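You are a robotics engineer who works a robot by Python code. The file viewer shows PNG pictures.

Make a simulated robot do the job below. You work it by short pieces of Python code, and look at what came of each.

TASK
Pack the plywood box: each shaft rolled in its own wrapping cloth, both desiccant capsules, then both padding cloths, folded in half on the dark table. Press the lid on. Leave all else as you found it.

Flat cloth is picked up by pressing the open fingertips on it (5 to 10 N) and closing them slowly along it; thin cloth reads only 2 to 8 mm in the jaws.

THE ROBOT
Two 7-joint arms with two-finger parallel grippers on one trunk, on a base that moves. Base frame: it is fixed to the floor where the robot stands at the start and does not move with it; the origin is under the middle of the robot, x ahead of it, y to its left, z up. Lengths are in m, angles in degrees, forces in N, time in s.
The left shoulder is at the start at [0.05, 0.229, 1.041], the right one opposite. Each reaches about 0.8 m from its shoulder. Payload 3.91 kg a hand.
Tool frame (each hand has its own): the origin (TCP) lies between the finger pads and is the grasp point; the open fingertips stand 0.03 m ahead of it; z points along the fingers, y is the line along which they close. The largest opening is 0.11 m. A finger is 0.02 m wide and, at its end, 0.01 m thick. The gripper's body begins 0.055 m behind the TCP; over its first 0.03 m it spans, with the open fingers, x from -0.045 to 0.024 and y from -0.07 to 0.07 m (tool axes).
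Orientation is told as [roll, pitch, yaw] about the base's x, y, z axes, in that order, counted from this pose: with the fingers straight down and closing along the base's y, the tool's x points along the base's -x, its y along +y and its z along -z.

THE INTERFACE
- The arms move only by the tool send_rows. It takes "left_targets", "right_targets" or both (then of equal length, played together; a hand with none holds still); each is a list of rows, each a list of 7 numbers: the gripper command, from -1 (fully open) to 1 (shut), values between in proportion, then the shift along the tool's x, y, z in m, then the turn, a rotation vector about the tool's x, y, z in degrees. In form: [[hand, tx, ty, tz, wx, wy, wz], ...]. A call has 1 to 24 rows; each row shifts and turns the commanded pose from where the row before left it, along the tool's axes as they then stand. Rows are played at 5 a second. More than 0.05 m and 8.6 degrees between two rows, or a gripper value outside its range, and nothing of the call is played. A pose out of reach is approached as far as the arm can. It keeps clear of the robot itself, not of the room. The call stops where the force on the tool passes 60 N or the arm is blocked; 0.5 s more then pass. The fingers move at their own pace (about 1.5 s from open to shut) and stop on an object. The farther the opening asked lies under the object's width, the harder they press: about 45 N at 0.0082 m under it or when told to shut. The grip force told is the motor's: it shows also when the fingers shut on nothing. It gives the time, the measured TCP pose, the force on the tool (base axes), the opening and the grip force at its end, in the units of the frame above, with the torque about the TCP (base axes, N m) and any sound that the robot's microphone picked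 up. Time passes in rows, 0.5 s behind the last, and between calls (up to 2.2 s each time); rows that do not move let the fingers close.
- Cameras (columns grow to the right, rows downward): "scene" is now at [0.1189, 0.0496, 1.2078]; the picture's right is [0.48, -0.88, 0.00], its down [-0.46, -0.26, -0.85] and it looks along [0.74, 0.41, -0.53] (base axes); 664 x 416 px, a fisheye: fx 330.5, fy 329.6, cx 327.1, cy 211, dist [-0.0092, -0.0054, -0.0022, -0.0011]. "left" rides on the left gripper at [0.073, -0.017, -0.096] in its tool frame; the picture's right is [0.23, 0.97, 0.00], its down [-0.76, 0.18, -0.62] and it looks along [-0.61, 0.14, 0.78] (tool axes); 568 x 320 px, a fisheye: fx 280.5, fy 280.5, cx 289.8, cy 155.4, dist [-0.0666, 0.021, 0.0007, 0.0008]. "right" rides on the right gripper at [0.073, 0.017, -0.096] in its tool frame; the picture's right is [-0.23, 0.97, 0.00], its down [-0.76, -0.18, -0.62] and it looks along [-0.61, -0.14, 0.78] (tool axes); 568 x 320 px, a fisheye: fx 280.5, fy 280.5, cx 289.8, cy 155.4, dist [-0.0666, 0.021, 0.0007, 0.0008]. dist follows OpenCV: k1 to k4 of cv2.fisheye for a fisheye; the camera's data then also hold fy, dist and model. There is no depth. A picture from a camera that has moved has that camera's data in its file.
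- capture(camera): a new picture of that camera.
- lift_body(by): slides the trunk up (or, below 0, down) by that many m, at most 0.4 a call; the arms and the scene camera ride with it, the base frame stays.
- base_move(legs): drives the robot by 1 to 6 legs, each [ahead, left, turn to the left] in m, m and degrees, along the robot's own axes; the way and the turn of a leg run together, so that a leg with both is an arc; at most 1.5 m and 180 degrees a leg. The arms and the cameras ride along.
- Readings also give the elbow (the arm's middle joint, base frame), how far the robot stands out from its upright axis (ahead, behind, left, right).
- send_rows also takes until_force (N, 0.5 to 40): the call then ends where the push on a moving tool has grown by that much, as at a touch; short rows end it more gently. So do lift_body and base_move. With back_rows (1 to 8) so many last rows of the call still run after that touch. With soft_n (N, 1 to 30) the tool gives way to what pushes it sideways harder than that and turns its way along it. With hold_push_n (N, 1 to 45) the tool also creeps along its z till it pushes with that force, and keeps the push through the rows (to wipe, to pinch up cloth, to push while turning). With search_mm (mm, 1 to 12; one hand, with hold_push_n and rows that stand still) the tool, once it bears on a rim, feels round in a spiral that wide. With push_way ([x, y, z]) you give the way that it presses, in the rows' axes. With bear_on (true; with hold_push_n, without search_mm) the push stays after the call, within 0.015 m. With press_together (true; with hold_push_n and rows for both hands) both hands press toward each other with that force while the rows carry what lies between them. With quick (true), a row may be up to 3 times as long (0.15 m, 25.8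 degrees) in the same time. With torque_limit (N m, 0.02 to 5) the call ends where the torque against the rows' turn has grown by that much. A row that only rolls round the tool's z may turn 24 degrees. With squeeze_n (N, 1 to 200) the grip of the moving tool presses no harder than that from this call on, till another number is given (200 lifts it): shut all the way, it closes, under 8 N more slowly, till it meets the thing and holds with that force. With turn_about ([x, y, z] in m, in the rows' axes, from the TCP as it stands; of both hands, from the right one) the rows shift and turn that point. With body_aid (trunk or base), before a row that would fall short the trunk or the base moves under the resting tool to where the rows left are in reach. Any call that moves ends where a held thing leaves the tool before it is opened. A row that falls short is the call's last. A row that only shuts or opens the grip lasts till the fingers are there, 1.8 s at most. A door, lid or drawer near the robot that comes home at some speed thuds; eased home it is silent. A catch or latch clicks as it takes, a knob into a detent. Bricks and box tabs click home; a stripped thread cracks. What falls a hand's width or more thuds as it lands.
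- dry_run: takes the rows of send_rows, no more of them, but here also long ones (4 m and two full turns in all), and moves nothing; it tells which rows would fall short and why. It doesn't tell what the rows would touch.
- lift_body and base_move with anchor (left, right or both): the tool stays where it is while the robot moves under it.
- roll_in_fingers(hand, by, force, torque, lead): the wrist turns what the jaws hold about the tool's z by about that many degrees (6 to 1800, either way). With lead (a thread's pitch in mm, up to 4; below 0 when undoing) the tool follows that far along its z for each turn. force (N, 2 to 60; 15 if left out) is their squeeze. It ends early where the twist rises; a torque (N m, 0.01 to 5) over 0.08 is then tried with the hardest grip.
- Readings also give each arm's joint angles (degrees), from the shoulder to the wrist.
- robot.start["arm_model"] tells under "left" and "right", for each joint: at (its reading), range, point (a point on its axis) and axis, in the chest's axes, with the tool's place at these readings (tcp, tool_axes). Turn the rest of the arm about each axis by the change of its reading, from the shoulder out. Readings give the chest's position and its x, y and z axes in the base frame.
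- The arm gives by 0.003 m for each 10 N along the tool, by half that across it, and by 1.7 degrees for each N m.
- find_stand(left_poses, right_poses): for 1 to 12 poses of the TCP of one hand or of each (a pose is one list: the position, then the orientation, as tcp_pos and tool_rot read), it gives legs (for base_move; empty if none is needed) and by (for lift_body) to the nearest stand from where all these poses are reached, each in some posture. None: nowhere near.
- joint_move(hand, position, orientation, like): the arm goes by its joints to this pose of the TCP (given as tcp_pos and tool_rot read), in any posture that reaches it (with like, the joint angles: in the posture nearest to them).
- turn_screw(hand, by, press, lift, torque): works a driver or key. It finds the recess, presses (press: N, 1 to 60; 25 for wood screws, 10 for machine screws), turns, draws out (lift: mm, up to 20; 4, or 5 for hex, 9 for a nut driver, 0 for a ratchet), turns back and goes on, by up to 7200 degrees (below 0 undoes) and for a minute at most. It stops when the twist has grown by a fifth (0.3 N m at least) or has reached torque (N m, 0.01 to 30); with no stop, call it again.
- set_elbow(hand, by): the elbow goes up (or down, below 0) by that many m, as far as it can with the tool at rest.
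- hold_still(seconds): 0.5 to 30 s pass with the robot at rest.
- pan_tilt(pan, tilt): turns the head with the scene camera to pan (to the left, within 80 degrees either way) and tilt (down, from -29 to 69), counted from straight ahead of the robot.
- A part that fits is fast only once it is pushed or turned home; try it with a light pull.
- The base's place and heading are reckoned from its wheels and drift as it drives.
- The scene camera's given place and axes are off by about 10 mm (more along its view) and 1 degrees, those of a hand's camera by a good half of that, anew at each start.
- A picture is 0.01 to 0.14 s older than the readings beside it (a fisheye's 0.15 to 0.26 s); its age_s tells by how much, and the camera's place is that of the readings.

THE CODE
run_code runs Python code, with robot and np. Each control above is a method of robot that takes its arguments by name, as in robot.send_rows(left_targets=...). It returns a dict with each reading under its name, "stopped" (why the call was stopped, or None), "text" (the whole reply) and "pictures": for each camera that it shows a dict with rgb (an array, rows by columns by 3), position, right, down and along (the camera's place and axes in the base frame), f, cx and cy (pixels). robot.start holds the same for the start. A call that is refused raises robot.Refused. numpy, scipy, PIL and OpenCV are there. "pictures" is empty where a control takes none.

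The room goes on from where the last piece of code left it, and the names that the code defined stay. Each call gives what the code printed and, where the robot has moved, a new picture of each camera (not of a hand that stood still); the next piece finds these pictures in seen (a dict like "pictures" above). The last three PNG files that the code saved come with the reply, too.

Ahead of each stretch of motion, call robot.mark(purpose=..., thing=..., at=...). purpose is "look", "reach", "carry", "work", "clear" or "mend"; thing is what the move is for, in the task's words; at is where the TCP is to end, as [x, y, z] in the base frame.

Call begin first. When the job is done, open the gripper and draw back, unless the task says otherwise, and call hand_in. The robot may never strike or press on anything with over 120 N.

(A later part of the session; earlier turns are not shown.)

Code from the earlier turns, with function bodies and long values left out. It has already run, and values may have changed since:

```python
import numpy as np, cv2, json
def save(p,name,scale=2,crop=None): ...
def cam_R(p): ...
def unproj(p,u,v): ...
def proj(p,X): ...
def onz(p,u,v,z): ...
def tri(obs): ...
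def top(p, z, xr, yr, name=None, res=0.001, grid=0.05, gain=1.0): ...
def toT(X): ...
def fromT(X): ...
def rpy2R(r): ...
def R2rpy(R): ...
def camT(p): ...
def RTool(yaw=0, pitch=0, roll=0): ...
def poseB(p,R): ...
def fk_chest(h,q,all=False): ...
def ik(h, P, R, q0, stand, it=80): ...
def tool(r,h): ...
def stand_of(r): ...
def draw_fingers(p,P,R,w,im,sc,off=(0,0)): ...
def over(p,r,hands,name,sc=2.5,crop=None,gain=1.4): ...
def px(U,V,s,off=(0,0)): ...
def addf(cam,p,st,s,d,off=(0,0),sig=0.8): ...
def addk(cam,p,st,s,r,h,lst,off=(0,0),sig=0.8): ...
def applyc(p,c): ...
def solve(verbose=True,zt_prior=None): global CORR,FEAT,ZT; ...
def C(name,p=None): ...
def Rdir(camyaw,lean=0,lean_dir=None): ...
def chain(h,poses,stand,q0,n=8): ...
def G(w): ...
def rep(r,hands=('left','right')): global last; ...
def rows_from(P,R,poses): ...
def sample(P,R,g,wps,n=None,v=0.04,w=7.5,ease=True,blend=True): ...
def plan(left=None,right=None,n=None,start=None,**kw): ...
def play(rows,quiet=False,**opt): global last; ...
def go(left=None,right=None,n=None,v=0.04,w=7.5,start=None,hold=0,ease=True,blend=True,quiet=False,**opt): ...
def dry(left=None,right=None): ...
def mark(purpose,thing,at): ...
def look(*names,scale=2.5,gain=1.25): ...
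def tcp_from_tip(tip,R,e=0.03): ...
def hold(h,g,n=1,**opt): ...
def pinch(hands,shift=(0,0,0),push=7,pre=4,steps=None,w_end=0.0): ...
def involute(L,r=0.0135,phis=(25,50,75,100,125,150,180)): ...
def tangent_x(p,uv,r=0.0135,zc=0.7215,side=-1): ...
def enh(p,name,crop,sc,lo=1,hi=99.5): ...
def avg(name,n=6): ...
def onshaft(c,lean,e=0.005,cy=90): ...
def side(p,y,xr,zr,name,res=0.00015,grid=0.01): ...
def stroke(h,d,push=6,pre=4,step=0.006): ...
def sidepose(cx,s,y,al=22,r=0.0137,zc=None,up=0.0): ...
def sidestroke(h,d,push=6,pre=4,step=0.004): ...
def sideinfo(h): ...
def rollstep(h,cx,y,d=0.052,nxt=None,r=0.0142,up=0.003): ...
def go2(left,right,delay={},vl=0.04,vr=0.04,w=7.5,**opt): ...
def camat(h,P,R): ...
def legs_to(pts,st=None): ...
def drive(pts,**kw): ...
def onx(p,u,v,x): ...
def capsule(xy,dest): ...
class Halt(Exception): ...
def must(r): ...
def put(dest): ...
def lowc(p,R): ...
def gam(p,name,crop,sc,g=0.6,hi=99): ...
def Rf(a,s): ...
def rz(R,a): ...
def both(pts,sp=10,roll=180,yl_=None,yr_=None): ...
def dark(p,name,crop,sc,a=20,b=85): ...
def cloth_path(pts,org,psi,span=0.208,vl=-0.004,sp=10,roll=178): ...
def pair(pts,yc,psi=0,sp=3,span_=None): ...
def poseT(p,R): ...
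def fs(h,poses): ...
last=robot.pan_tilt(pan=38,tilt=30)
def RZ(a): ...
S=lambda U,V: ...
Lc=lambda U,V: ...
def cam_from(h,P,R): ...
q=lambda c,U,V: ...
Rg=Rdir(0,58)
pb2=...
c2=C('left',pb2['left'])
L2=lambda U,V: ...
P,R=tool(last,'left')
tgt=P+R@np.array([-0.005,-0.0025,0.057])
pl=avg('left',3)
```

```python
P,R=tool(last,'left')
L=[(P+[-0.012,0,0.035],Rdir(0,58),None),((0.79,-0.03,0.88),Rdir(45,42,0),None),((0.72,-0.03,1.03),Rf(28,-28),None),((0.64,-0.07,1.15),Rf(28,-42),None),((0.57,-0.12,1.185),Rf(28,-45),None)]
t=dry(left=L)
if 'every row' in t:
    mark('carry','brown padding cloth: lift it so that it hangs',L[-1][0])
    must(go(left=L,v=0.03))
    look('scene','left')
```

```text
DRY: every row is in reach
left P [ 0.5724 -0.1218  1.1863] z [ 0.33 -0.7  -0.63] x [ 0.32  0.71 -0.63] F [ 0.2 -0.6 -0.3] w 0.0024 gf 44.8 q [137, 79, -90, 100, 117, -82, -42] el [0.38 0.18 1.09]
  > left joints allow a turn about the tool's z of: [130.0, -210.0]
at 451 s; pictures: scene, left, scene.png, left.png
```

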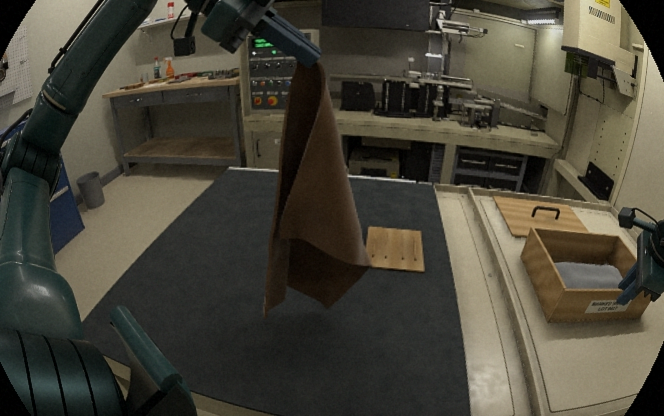

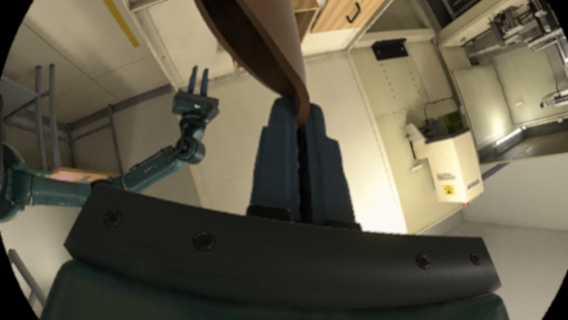

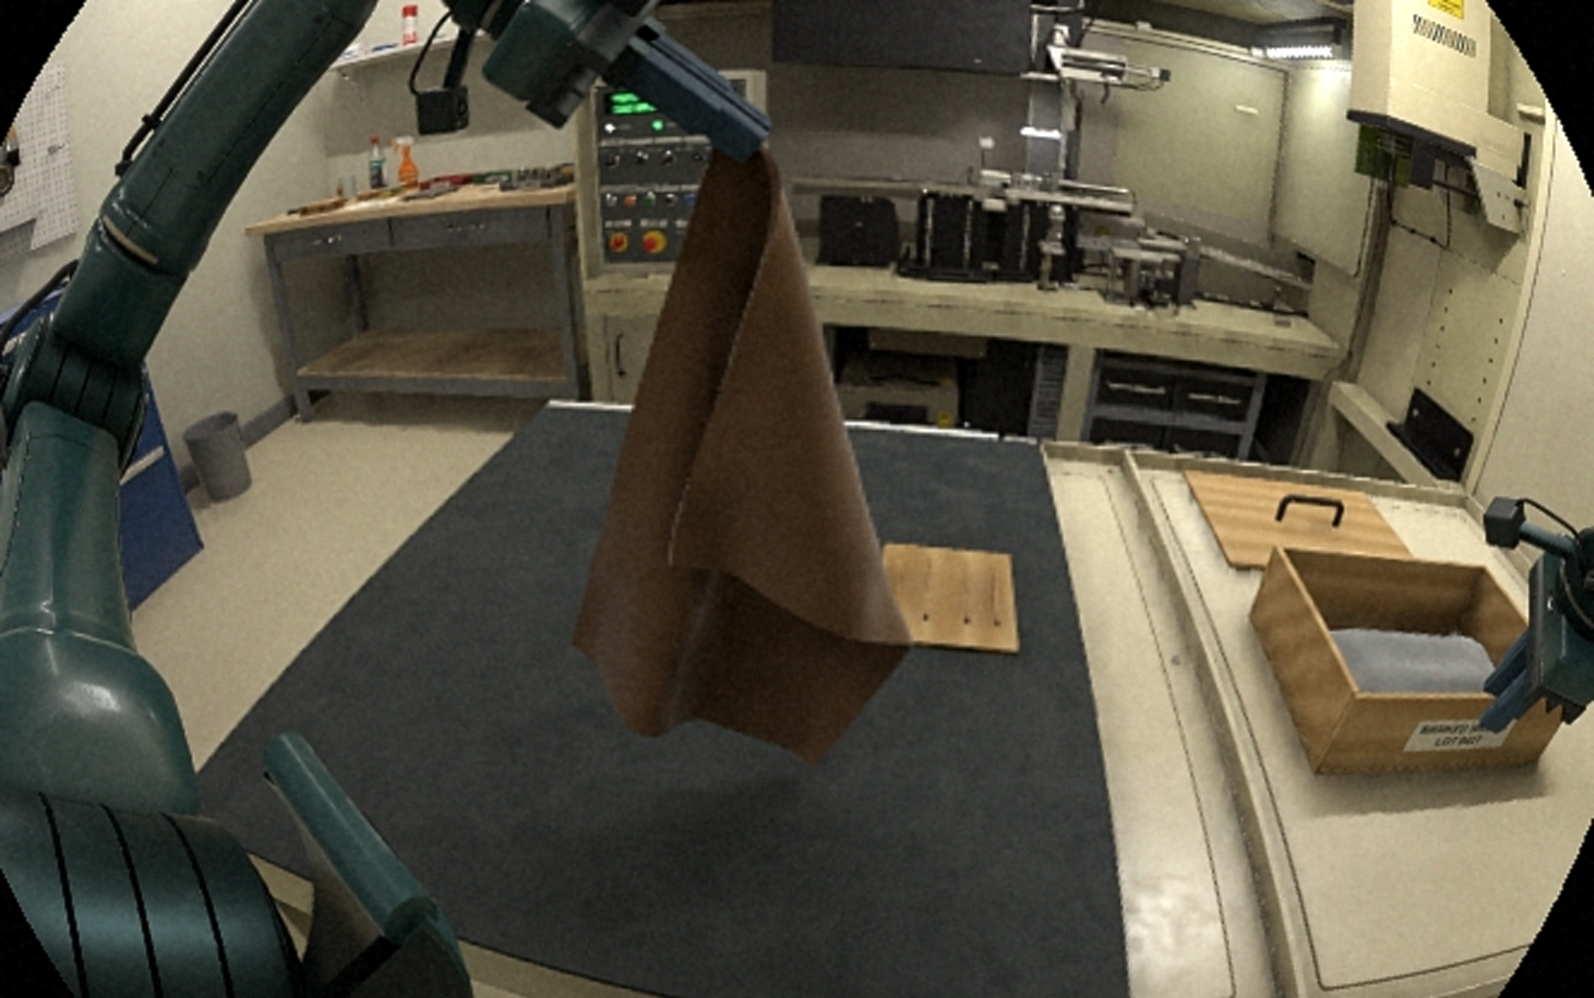

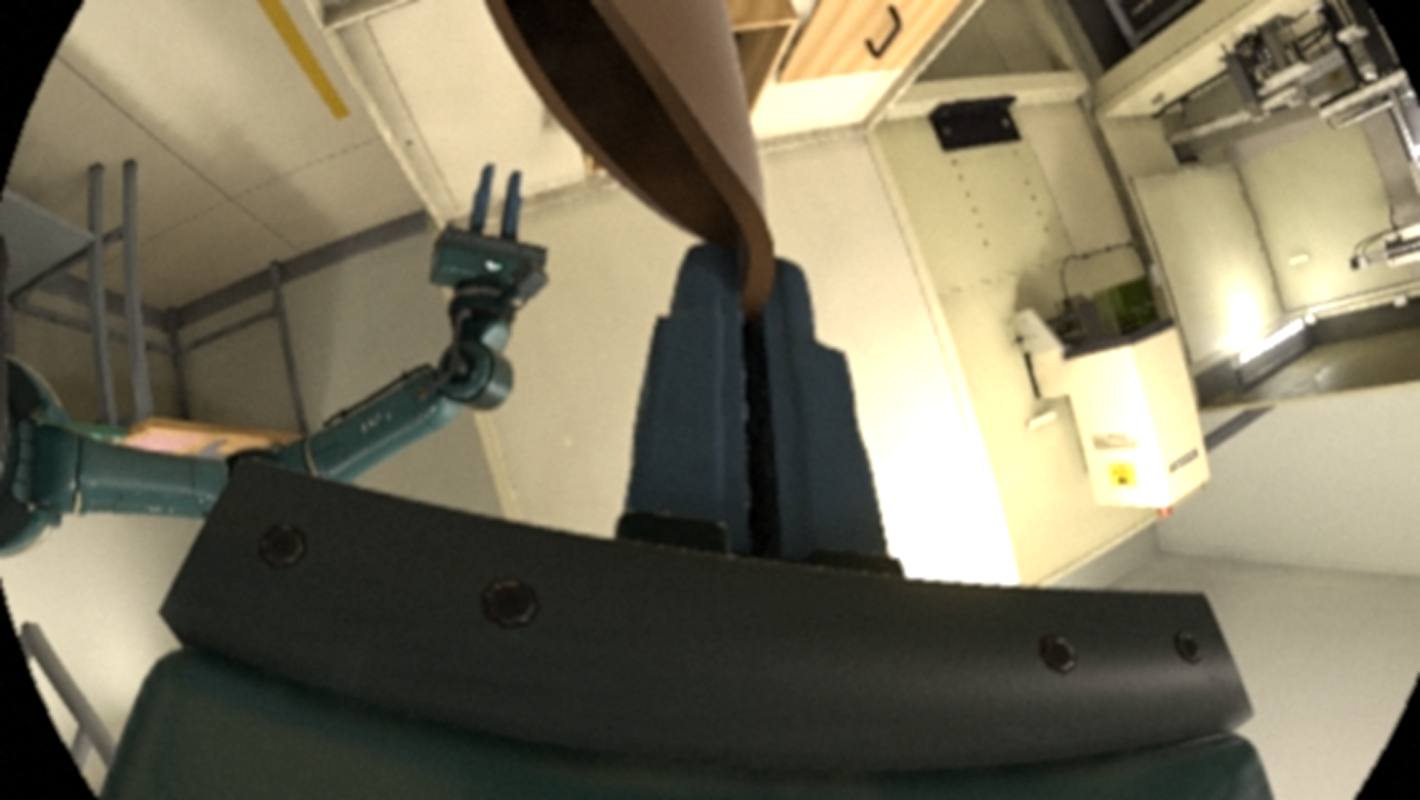

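```python
mark('carry','brown padding cloth',(0.57,-0.12,1.185))
last=drive([(0.036,-0.19,0)],anchor='left'); must(last)
last=robot.pan_tilt(pan=3,tilt=27)
look('scene','right')
```

```text
left P [ 0.5736 -0.1282  1.1862] z [ 0.32 -0.71 -0.63] x [ 0.33  0.71 -0.63] F [ 0.5 -0.2 -0.4] w 0.0024 gf 44.6 q [121, 35, -88, 77, 127, -65, -54] el [0.32 0.2  1.17]
right P [ 0.6623 -0.3708  0.8996] z [ 0.34  0.04 -0.94] x [-0.    1.    0.05] F [-0.4  0.2 -0.4] w 0.0199 gf 0.1 q [108, 27, -114, 72, -81, 64, -47] el [ 0.35 -0.55  1.12]
stand [ 0.036 -0.191 -0.9    1.037] [0.66, 0.3, 0.45, 0.43]
at 458 s; pictures: scene, right, left, scene.png, right.png
```

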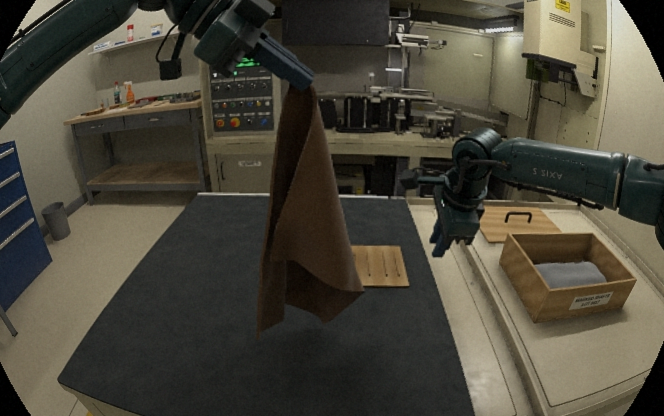

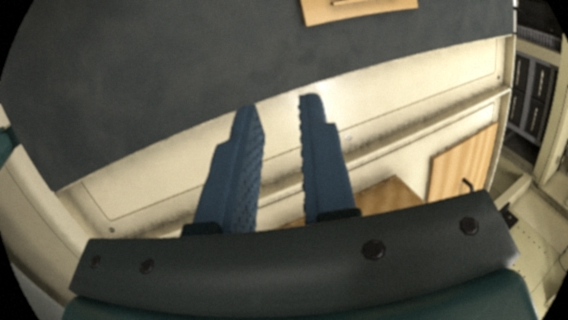

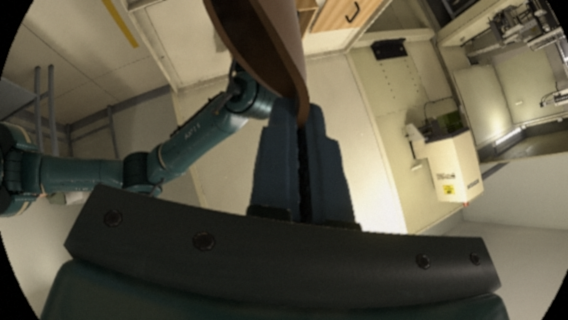

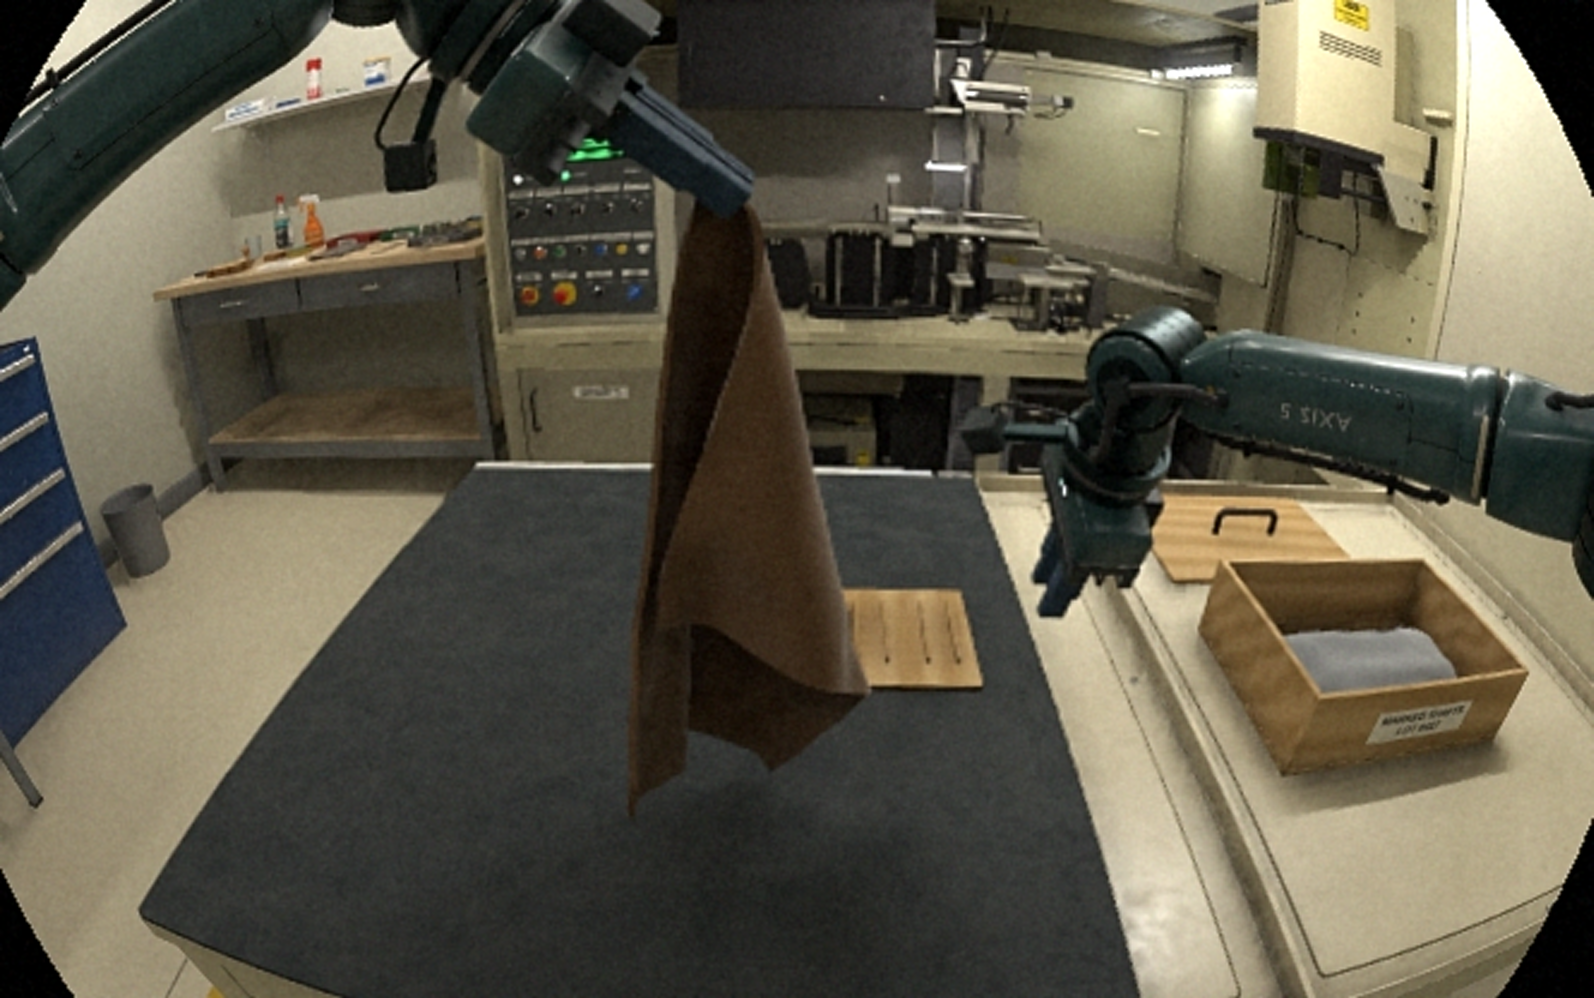

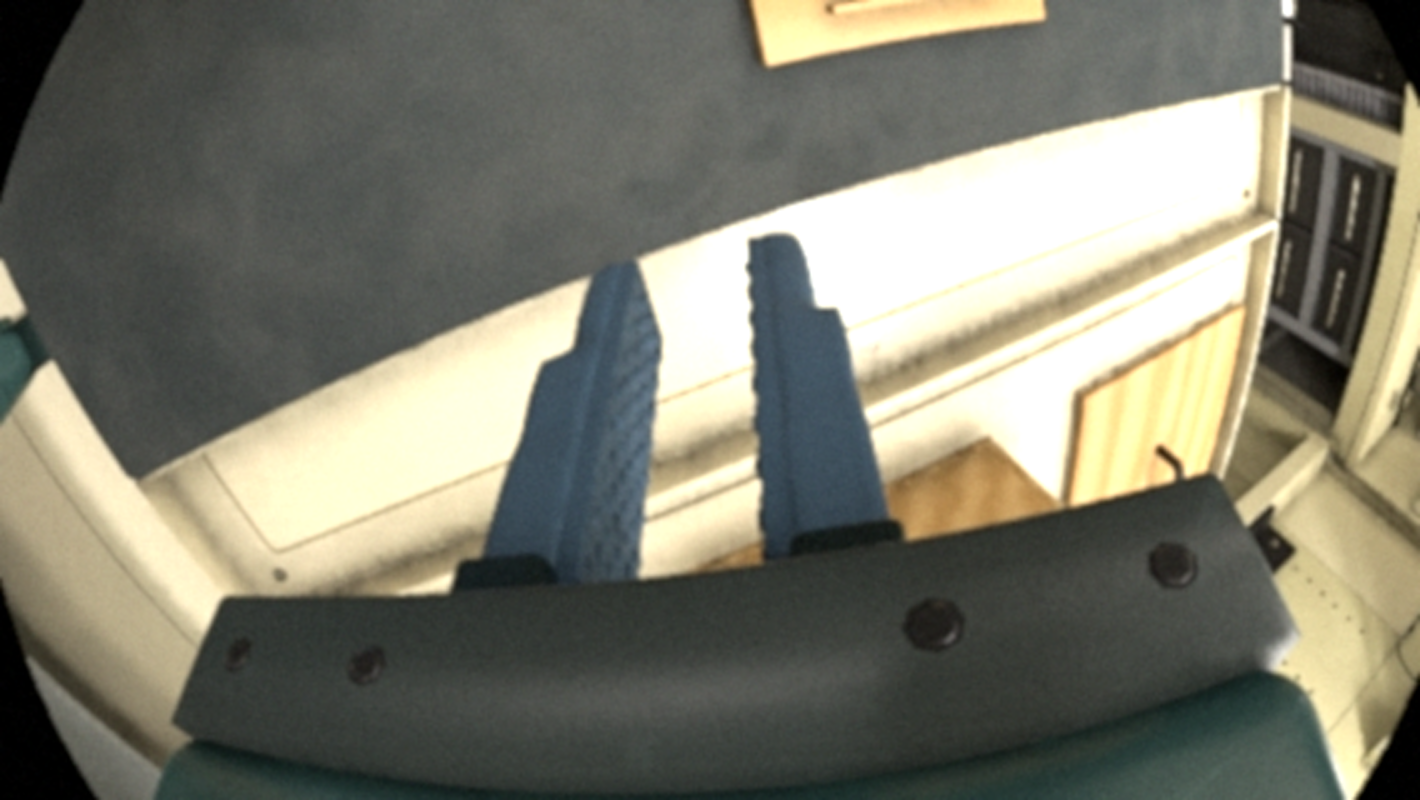

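```python
L=[((0.60,-0.12,1.185),RZ(45)@Rf(15,-52),None),((0.63,-0.12,1.185),RZ(95)@Rf(0,-56),None)]
Rr=[((0.56,-0.35,0.93),Rdir(45,45,15),G(0.04)),((0.48,-0.27,0.97),Rdir(25,72),None)]
t=dry(left=L,right=Rr)
if 'every row' in t:
    mark('reach','second corner of the brown padding cloth',(0.59,-0.18,0.95))
    must(go(left=L,right=Rr,v=0.03,w=5.5))
    look('scene','right')
```

```text
DRY: every row is in reach
left P [ 0.6301 -0.1195  1.185 ] z [ 0.83  0.07 -0.56] x [-0.56 -0.05 -0.83] F [-0.4 -0.7 -0.6] w 0.0024 gf 45.2 q [143, 15, -120, 81, 91, -63, 70] el [0.28 0.1  1.28]
right P [ 0.4801 -0.2698  0.9701] z [ 0.86  0.4  -0.31] x [0.28 0.13 0.95] F [-1.   0.1  0. ] w 0.0406 gf 0.1 q [100, 49, -102, 140, -164, 64, 91] el [ 0.3  -0.64  1.07]
  > left joints allow a turn about the tool's z of: [240.0, -100.0]
  > right joints allow a turn about the tool's z of: [140.0, -260.0]
at 465 s; pictures: scene, right, left, scene.png, right.png
```

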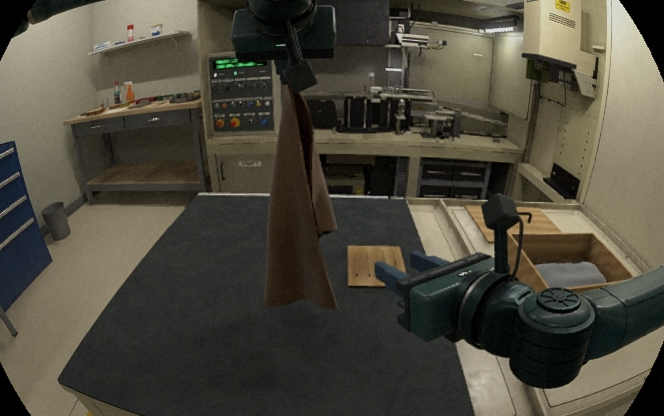

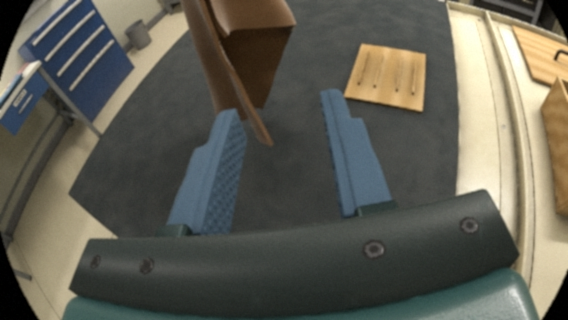

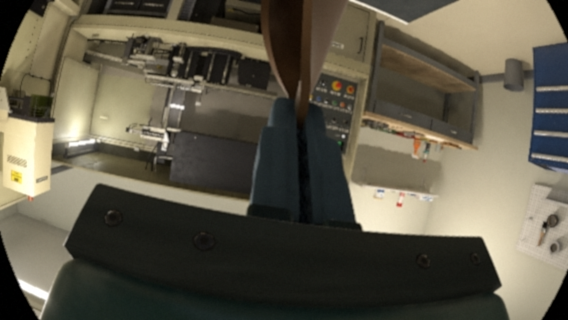

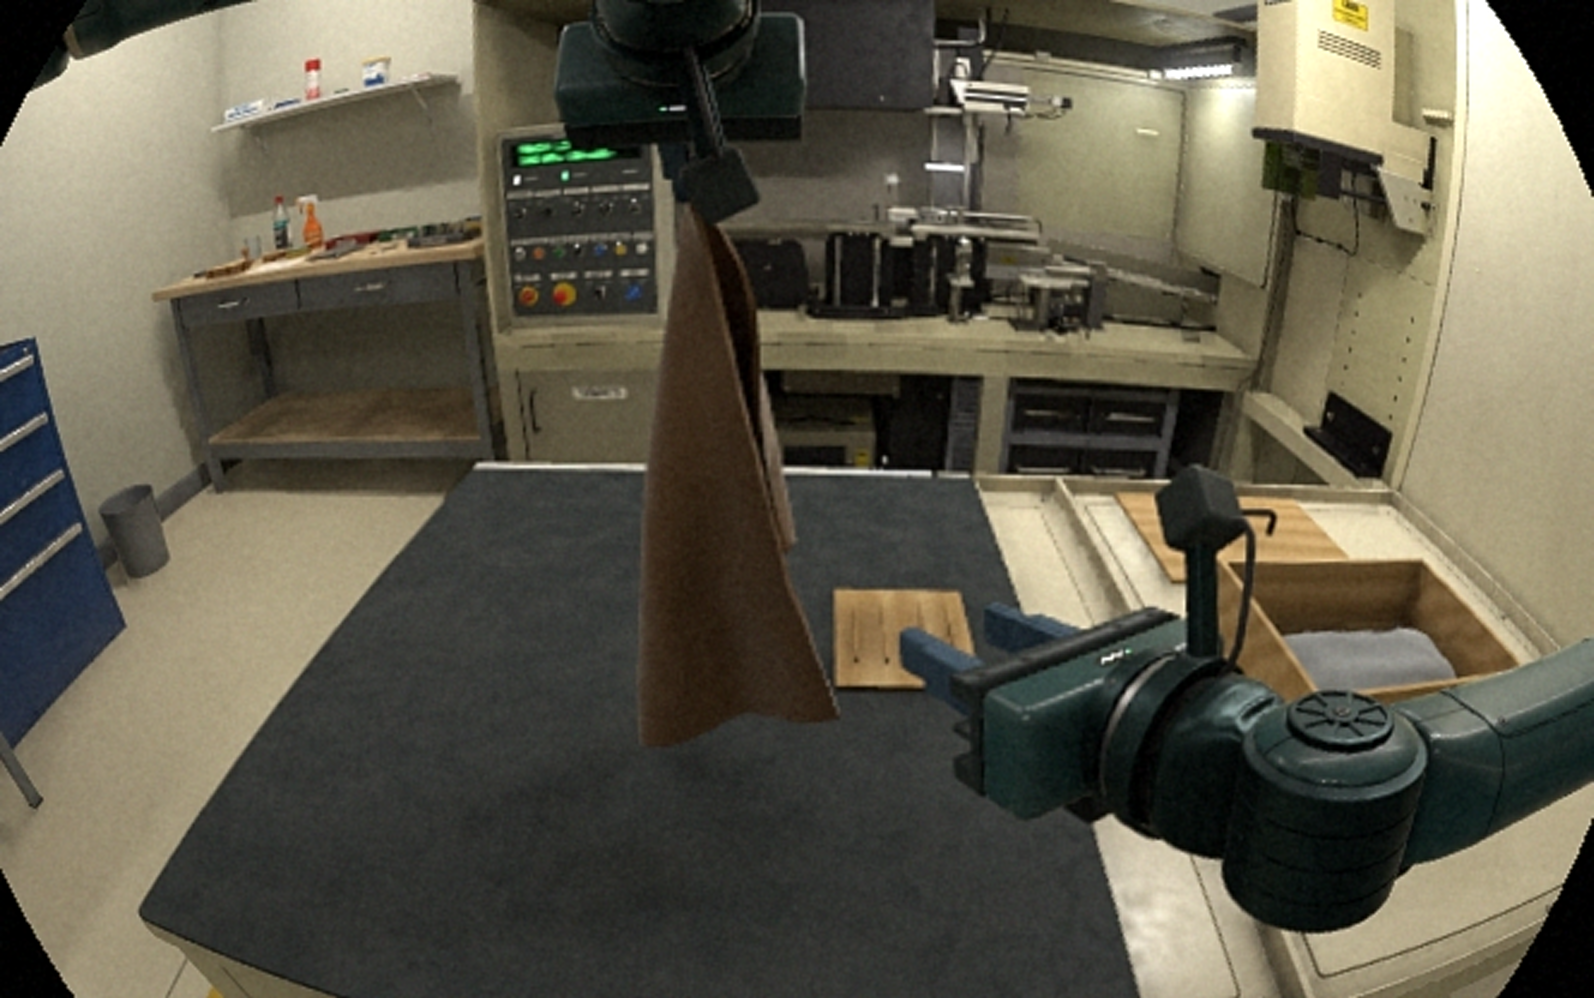

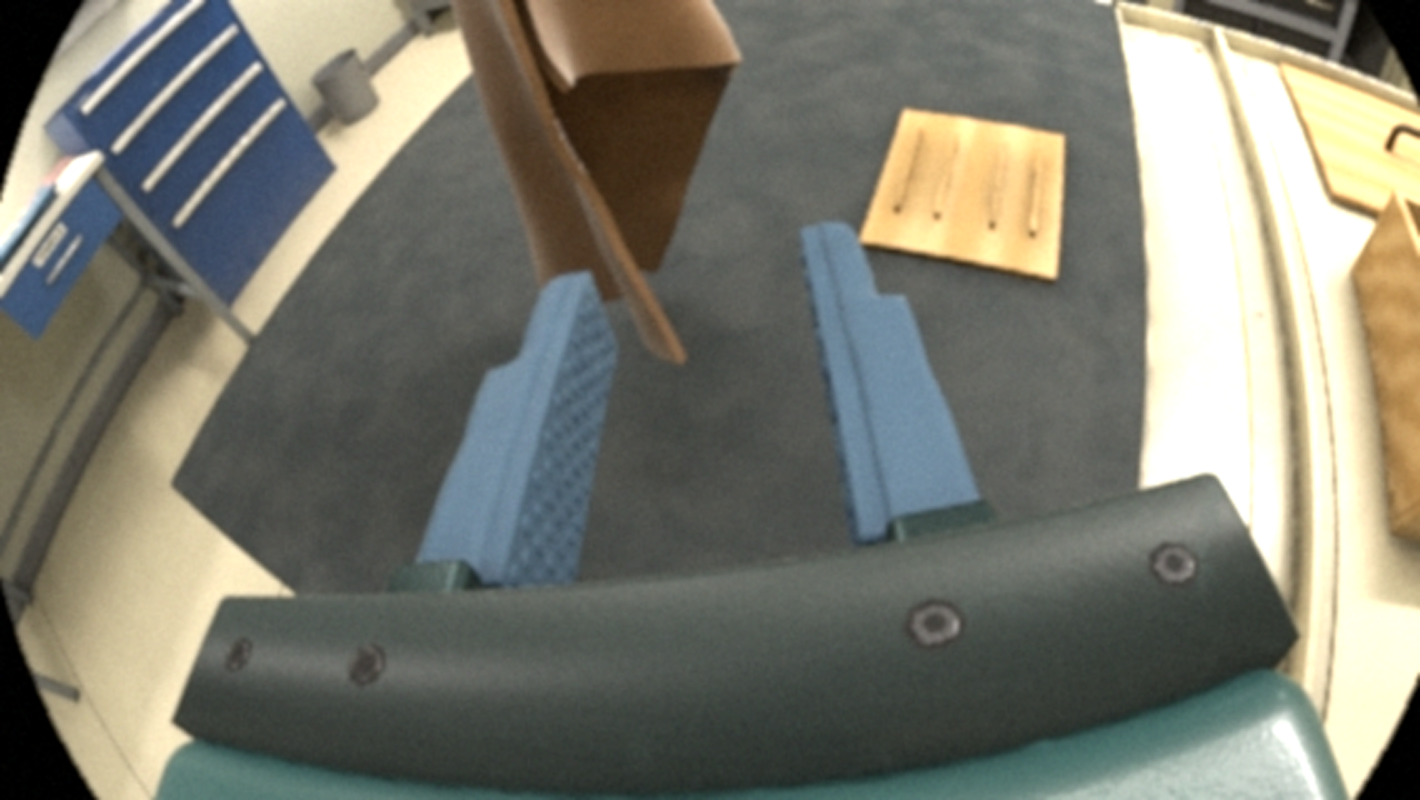

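```python
ps=avg('scene',5); pr=avg('right',5); cs=C('scene'); cr=C('right')
gam(pr,'r.png',(170,0,320,160),6,g=0.7,hi=99.5); gam(ps,'s.png',(240,70,370,325),4,g=0.7,hi=80)
Pl,Rl=tool(last,'left'); apex=Pl+0.02*Rl[:,2]
print('apex',apex.round(3),'cam',cr['position'].round(3))
print('wing corner',tri([(cs,*px(838,716,2.4)),(cr,*px(682,360,2.5))]))
print('fold',tri([(cs,*px(795,545,2.4)),(cr,*px(738,62,2.5))]))
for nm,U,V in (('corner',570,88),('hem',650,68),('edge',530,5),('wing edge',545,100),('wing edge',500,5),('wing edge',600,220)):
    d=unproj(cr,*px(U,V,2.5))
    for t in np.arange(0.18,0.34,0.03):
        p=cr['position']+t*d; print(nm,p.round(3),'len',np.linalg.norm(p-apex).round(3),(proj(cs,p)*2.4).round())
```

```text
apex [ 0.647 -0.118  1.174] cam [ 0.429 -0.315  1.065]
wing corner (array([ 0.5469, -0.2077,  0.8645]), [array([1. , 1.8]), array([-1.4, -3.1])])
fold (array([ 0.7117, -0.1763,  0.8892]), [array([0.3, 3. ]), array([-0.6, -4.1])])
corner [ 0.548 -0.209  0.981] len 0.235 [851. 557.]
corner [ 0.568 -0.192  0.967] len 0.233 [817. 560.]
corner [ 0.588 -0.174  0.953] len 0.235 [787. 563.]
corner [ 0.608 -0.156  0.939] len 0.241 [760. 565.]
corner [ 0.628 -0.139  0.925] len 0.25 [736. 567.]
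corner [ 0.648 -0.121  0.911] len 0.263 [714. 569.]
hem [ 0.56  -0.226  0.979] len 0.239 [880. 550.]
hem [ 0.582 -0.211  0.964] len 0.238 [851. 553.]
hem [ 0.604 -0.197  0.95 ] len 0.241 [825. 555.]
hem [ 0.625 -0.182  0.936] len 0.247 [801. 557.]
hem [ 0.647 -0.167  0.921] len 0.257 [780. 558.]
hem [ 0.669 -0.152  0.907] len 0.27 [760. 560.]
edge [ 0.555 -0.202  1.004] len 0.21 [838. 514.]
edge [ 0.576 -0.183  0.994] len 0.204 [803. 512.]
edge [ 0.597 -0.164  0.983] len 0.202 [771. 511.]
edge [ 0.618 -0.145  0.973] len 0.204 [743. 509.]
edge [ 0.639 -0.126  0.963] len 0.211 [717. 508.]
edge [ 0.66  -0.108  0.953] len 0.222 [693. 507.]
wing edge [ 0.544 -0.204  0.981] len 0.235 [841. 562.]
wing edge [ 0.563 -0.186  0.967] len 0.233 [807. 565.]
wing edge [ 0.582 -0.167  0.953] len 0.235 [776. 568.]
wing edge [ 0.601 -0.149  0.939] len 0.241 [748. 571.]
wing edge [ 0.62  -0.13   0.925] len 0.251 [722. 573.]
wing edge [ 0.639 -0.112  0.911] len 0.263 [699. 576.]
wing edge [ 0.551 -0.196  1.007] len 0.207 [827. 511.]
wing edge [ 0.572 -0.176  0.997] len 0.2 [791. 509.]
wing edge [ 0.592 -0.156  0.988] len 0.198 [758. 508.]
wing edge [ 0.613 -0.137  0.978] len 0.199 [728. 506.]
wing edge [ 0.633 -0.117  0.968] len 0.206 [701. 505.]
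wing edge [ 0.653 -0.097  0.959] len 0.216 [676. 504.]
wing edge [ 0.53  -0.217  0.952] len 0.27 [865. 621.]
wing edge [ 0.546 -0.201  0.933] len 0.274 [833. 631.]
wing edge [ 0.563 -0.185  0.914] len 0.281 [804. 640.]
wing edge [ 0.58  -0.169  0.895] len 0.291 [778. 648.]
wing edge [ 0.597 -0.152  0.876] len 0.303 [755. 654.]
wing edge [ 0.613 -0.136  0.858] len 0.318 [734. 661.]
at 466 s; pictures: r.png, s.png
```

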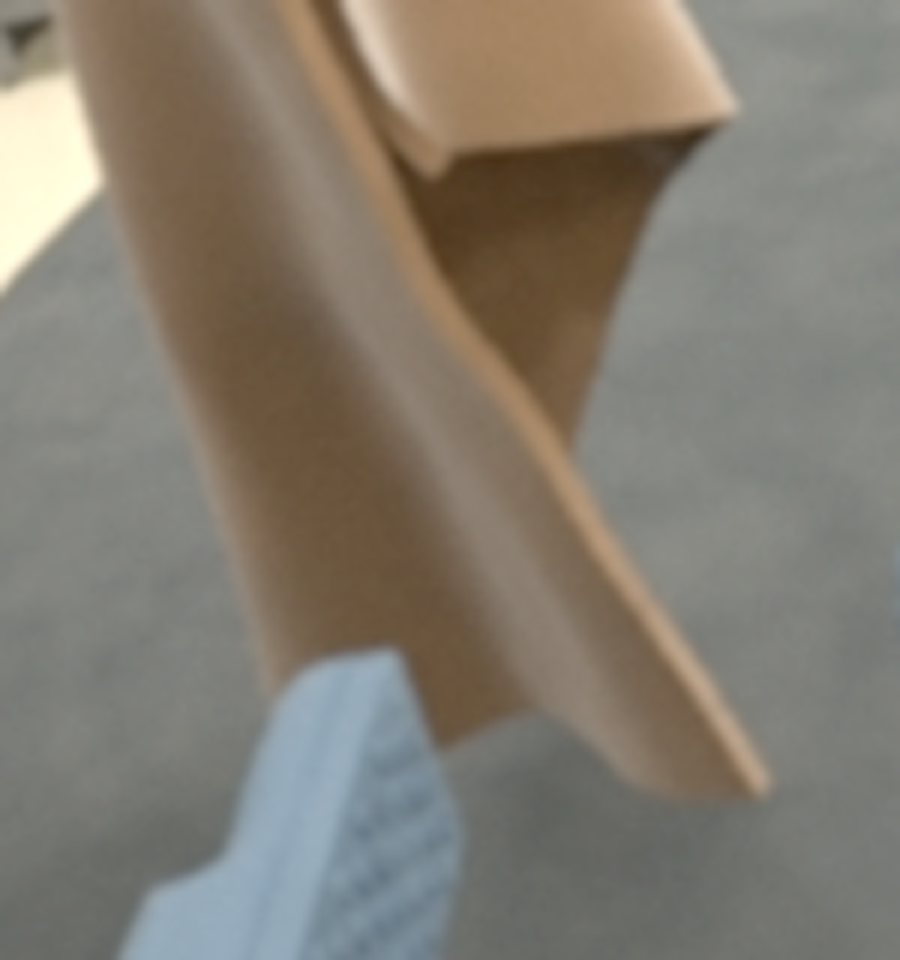

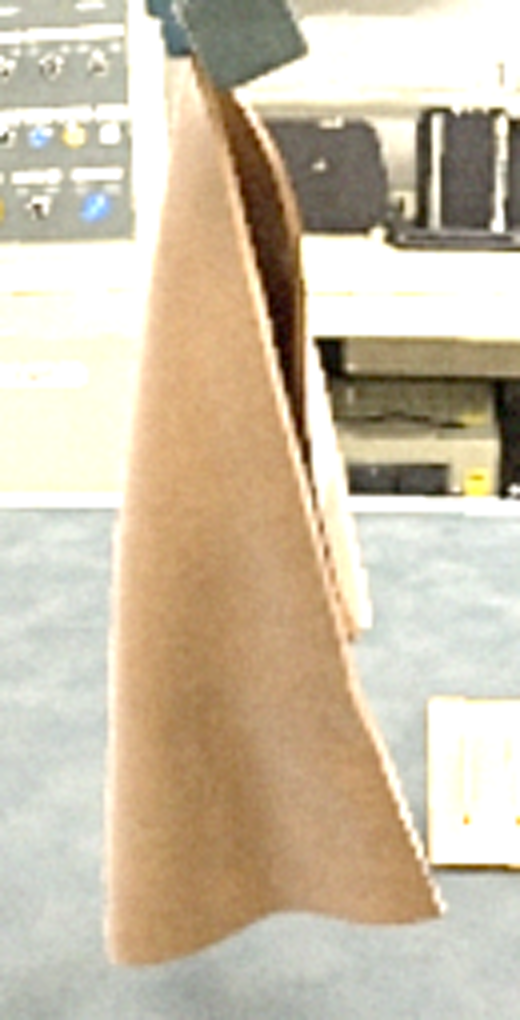

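```python
K,res=tri([(cs,*px(352,638,4,(240,70))),(cr,*px(436,165,6,(170,0)))]); print(K.round(4),res)
Rk=Rdir(28,78)
ent=K+Rk@np.array([-0.033,0.036,-0.005])
Rr=[(ent-0.06*Rk[:,2],Rk,G(0.036)),(ent,Rk,None)]
t=dry(right=Rr+[(K+Rk@np.array([0.007,0.008,-0.005]),Rk,None)])
if 'every row' in t:
    mark('reach','second corner of the brown padding cloth',K)
    must(go(right=Rr,v=0.02))
    pr=avg('right',3); look('scene','right')
```

```text
[ 0.6127 -0.1727  0.946 ] [array([0., 1.]), array([-0.1, -1.5])]
DRY: right hand would fall short: row 1, 2, 3 (row 1: joint 5 at its end (1 is at the shoulder); short by 0.08 m and 5.0 degrees; another posture of the arm reaches the last pose; with body_aid the robot looks for a place from which the rows are in reach)
at 466 s; pictures: scene
```

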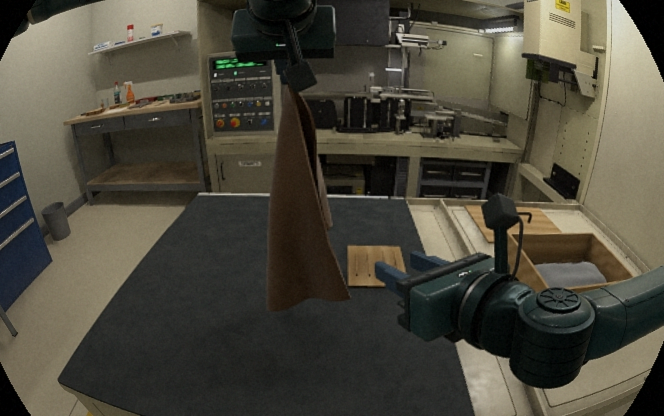

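```python
ps=avg('scene',5); pr=avg('right',5); cs=C('scene'); cr=C('right')
gam(pr,'r.png',(170,0,320,160),6,g=0.7,hi=99.5); gam(ps,'s.png',(290,150,370,315),7,g=0.7,hi=85)
sc=np.array([(215,140),(290,430),(345,655),(358,710),(385,770),(440,912)],float)
ss=np.vstack([sc[i]+(sc[i+1]-sc[i])*t for i in range(len(sc)-1) for t in np.linspace(0,1,30)])
for U,V in ((290,10),(350,130),(410,245),(470,355),(560,475),(660,630),(765,790)):
    best=min(((np.abs(tri([(cs,*px(a,b,4,(240,70))),(cr,*px(U,V,6,(170,0)))])[1]).sum(),a,b) for a,b in ss))
    X,_=tri([(cs,*px(best[1],best[2],4,(240,70))),(cr,*px(U,V,6,(170,0)))]); print(X.round(3),round(best[0],1))
for hd in (15,25,35):
    for ln in (62,70,76):
        Rk=Rdir(hd,ln); ent=K+Rk@np.array([-0.033,0.036,-0.005])
        print(hd,ln,end=' '); dry(right=[(ent-0.06*Rk[:,2],Rk,None),(ent,Rk,None),(K+Rk@np.array([0.007,0.008,-0.005]),Rk,None)])
```

```text
[ 0.607 -0.163  0.979] 1.2
[ 0.603 -0.168  0.959] 1.0
[ 0.6   -0.172  0.938] 0.0
[ 0.596 -0.178  0.919] 0.4
[ 0.595 -0.187  0.895] 0.3
[ 0.591 -0.198  0.864] 0.2
[ 0.588 -0.211  0.829] 5.0
15 62 DRY: every row is in reach
15 70 DRY: every row is in reach
15 76 DRY: right hand would fall short: row 1, 2, 3 (row 1: joint 5 at its end (1 is at the shoulder); short by 0.082 m and 9.0 degrees; another posture of the arm reaches the last pose; with body_aid the robot looks for a place from which the rows are in reach)
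25 62 DRY: every row is in reach
25 70 DRY: every row is in reach
25 76 DRY: right hand would fall short: row 1, 2, 3 (row 1: joint 5 at its end (1 is at the shoulder); short by 0.082 m and 3.0 degrees; another posture of the arm reaches the last pose; with body_aid the robot looks for a place from which the rows are in reach)
35 62 DRY: every row is in reach
35 70 DRY: every row is in reach
35 76 DRY: every row is in reach
at 466 s; pictures: scene, r.png, s.png
```

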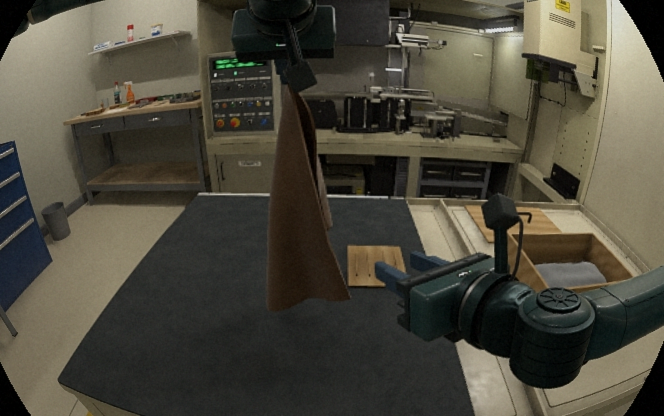

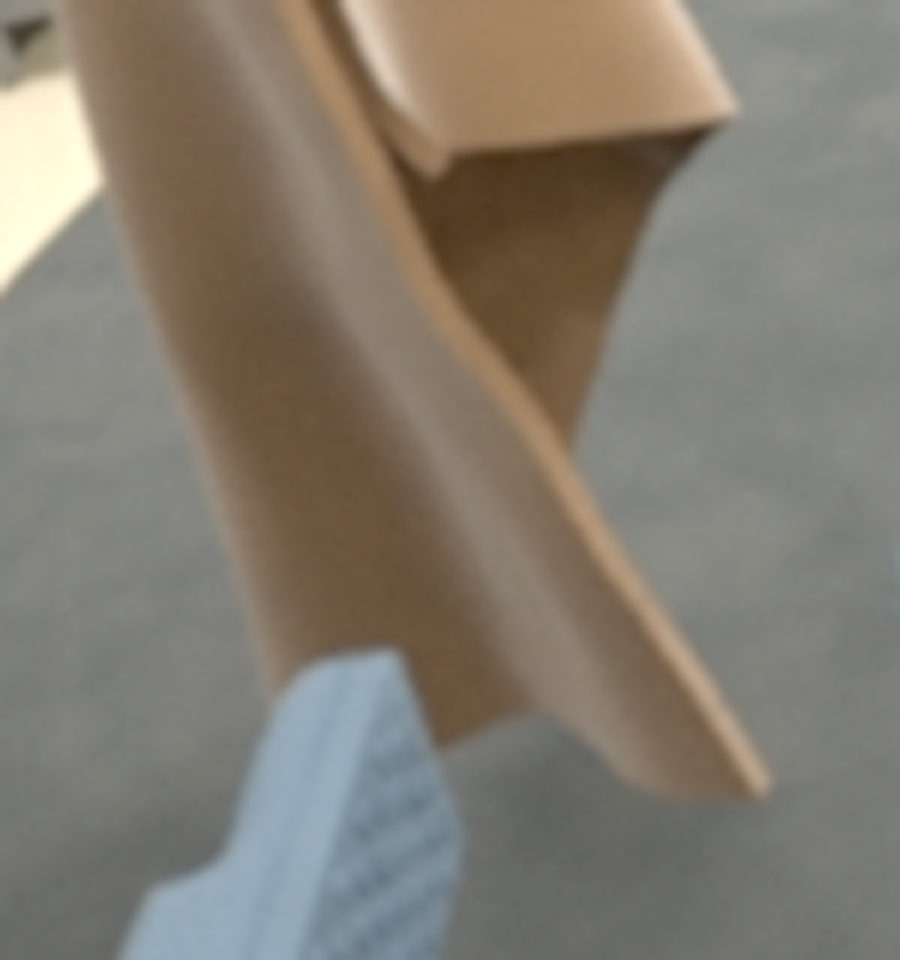

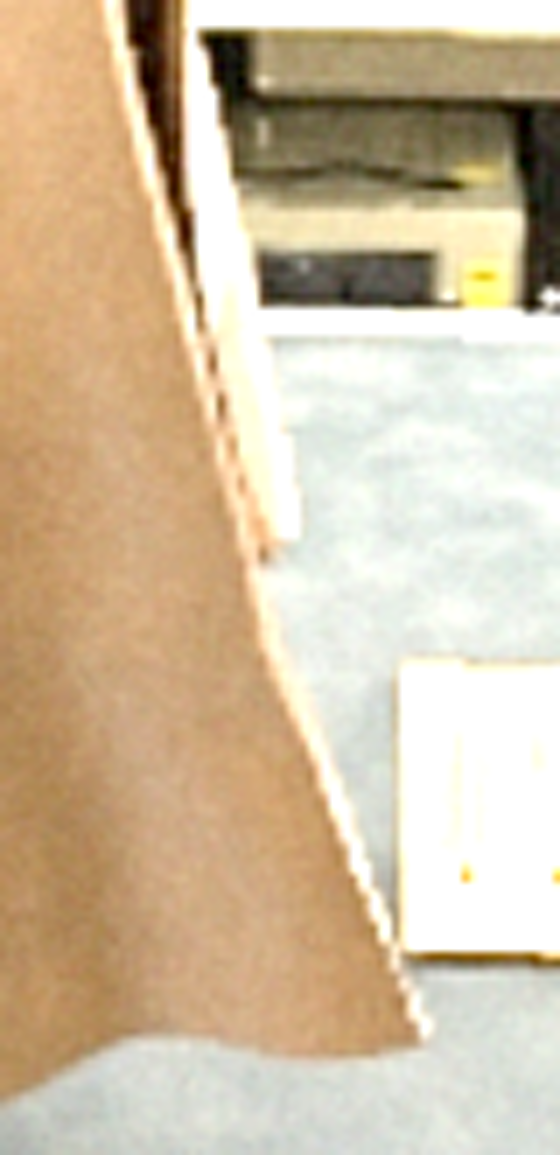

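```python
Rk=Rdir(31,73)
ent=K+Rk@np.array([-0.033,0.037,0.006])
Rr=[(ent-0.065*Rk[:,2],Rk,G(0.04)),(ent-0.01*Rk[:,2],Rk,None),(K+Rk@np.array([-0.030,0.014,0.008]),Rk,None)]
t=dry(right=Rr+[(K+Rk@np.array([0.007,0.008,-0.005]),Rk,None)])
if 'every row' in t:
    mark('reach','second corner of the brown padding cloth',K)
    must(go(right=Rr,v=0.016))
    look('scene','right')
```

```text
DRY: every row is in reach
right P [ 0.6189 -0.1851  0.9142] z [ 0.82  0.49 -0.3 ] x [0.25 0.16 0.96] F [-0.5 -0.1  0.1] w 0.0406 gf 0.1 q [58, 25, -64, 103, -164, 49, 48] el [ 0.33 -0.54  0.89]
  > right joints allow a turn about the tool's z of: [160.0, -220.0]
at 470 s; pictures: scene, right, scene.png, right.png
```

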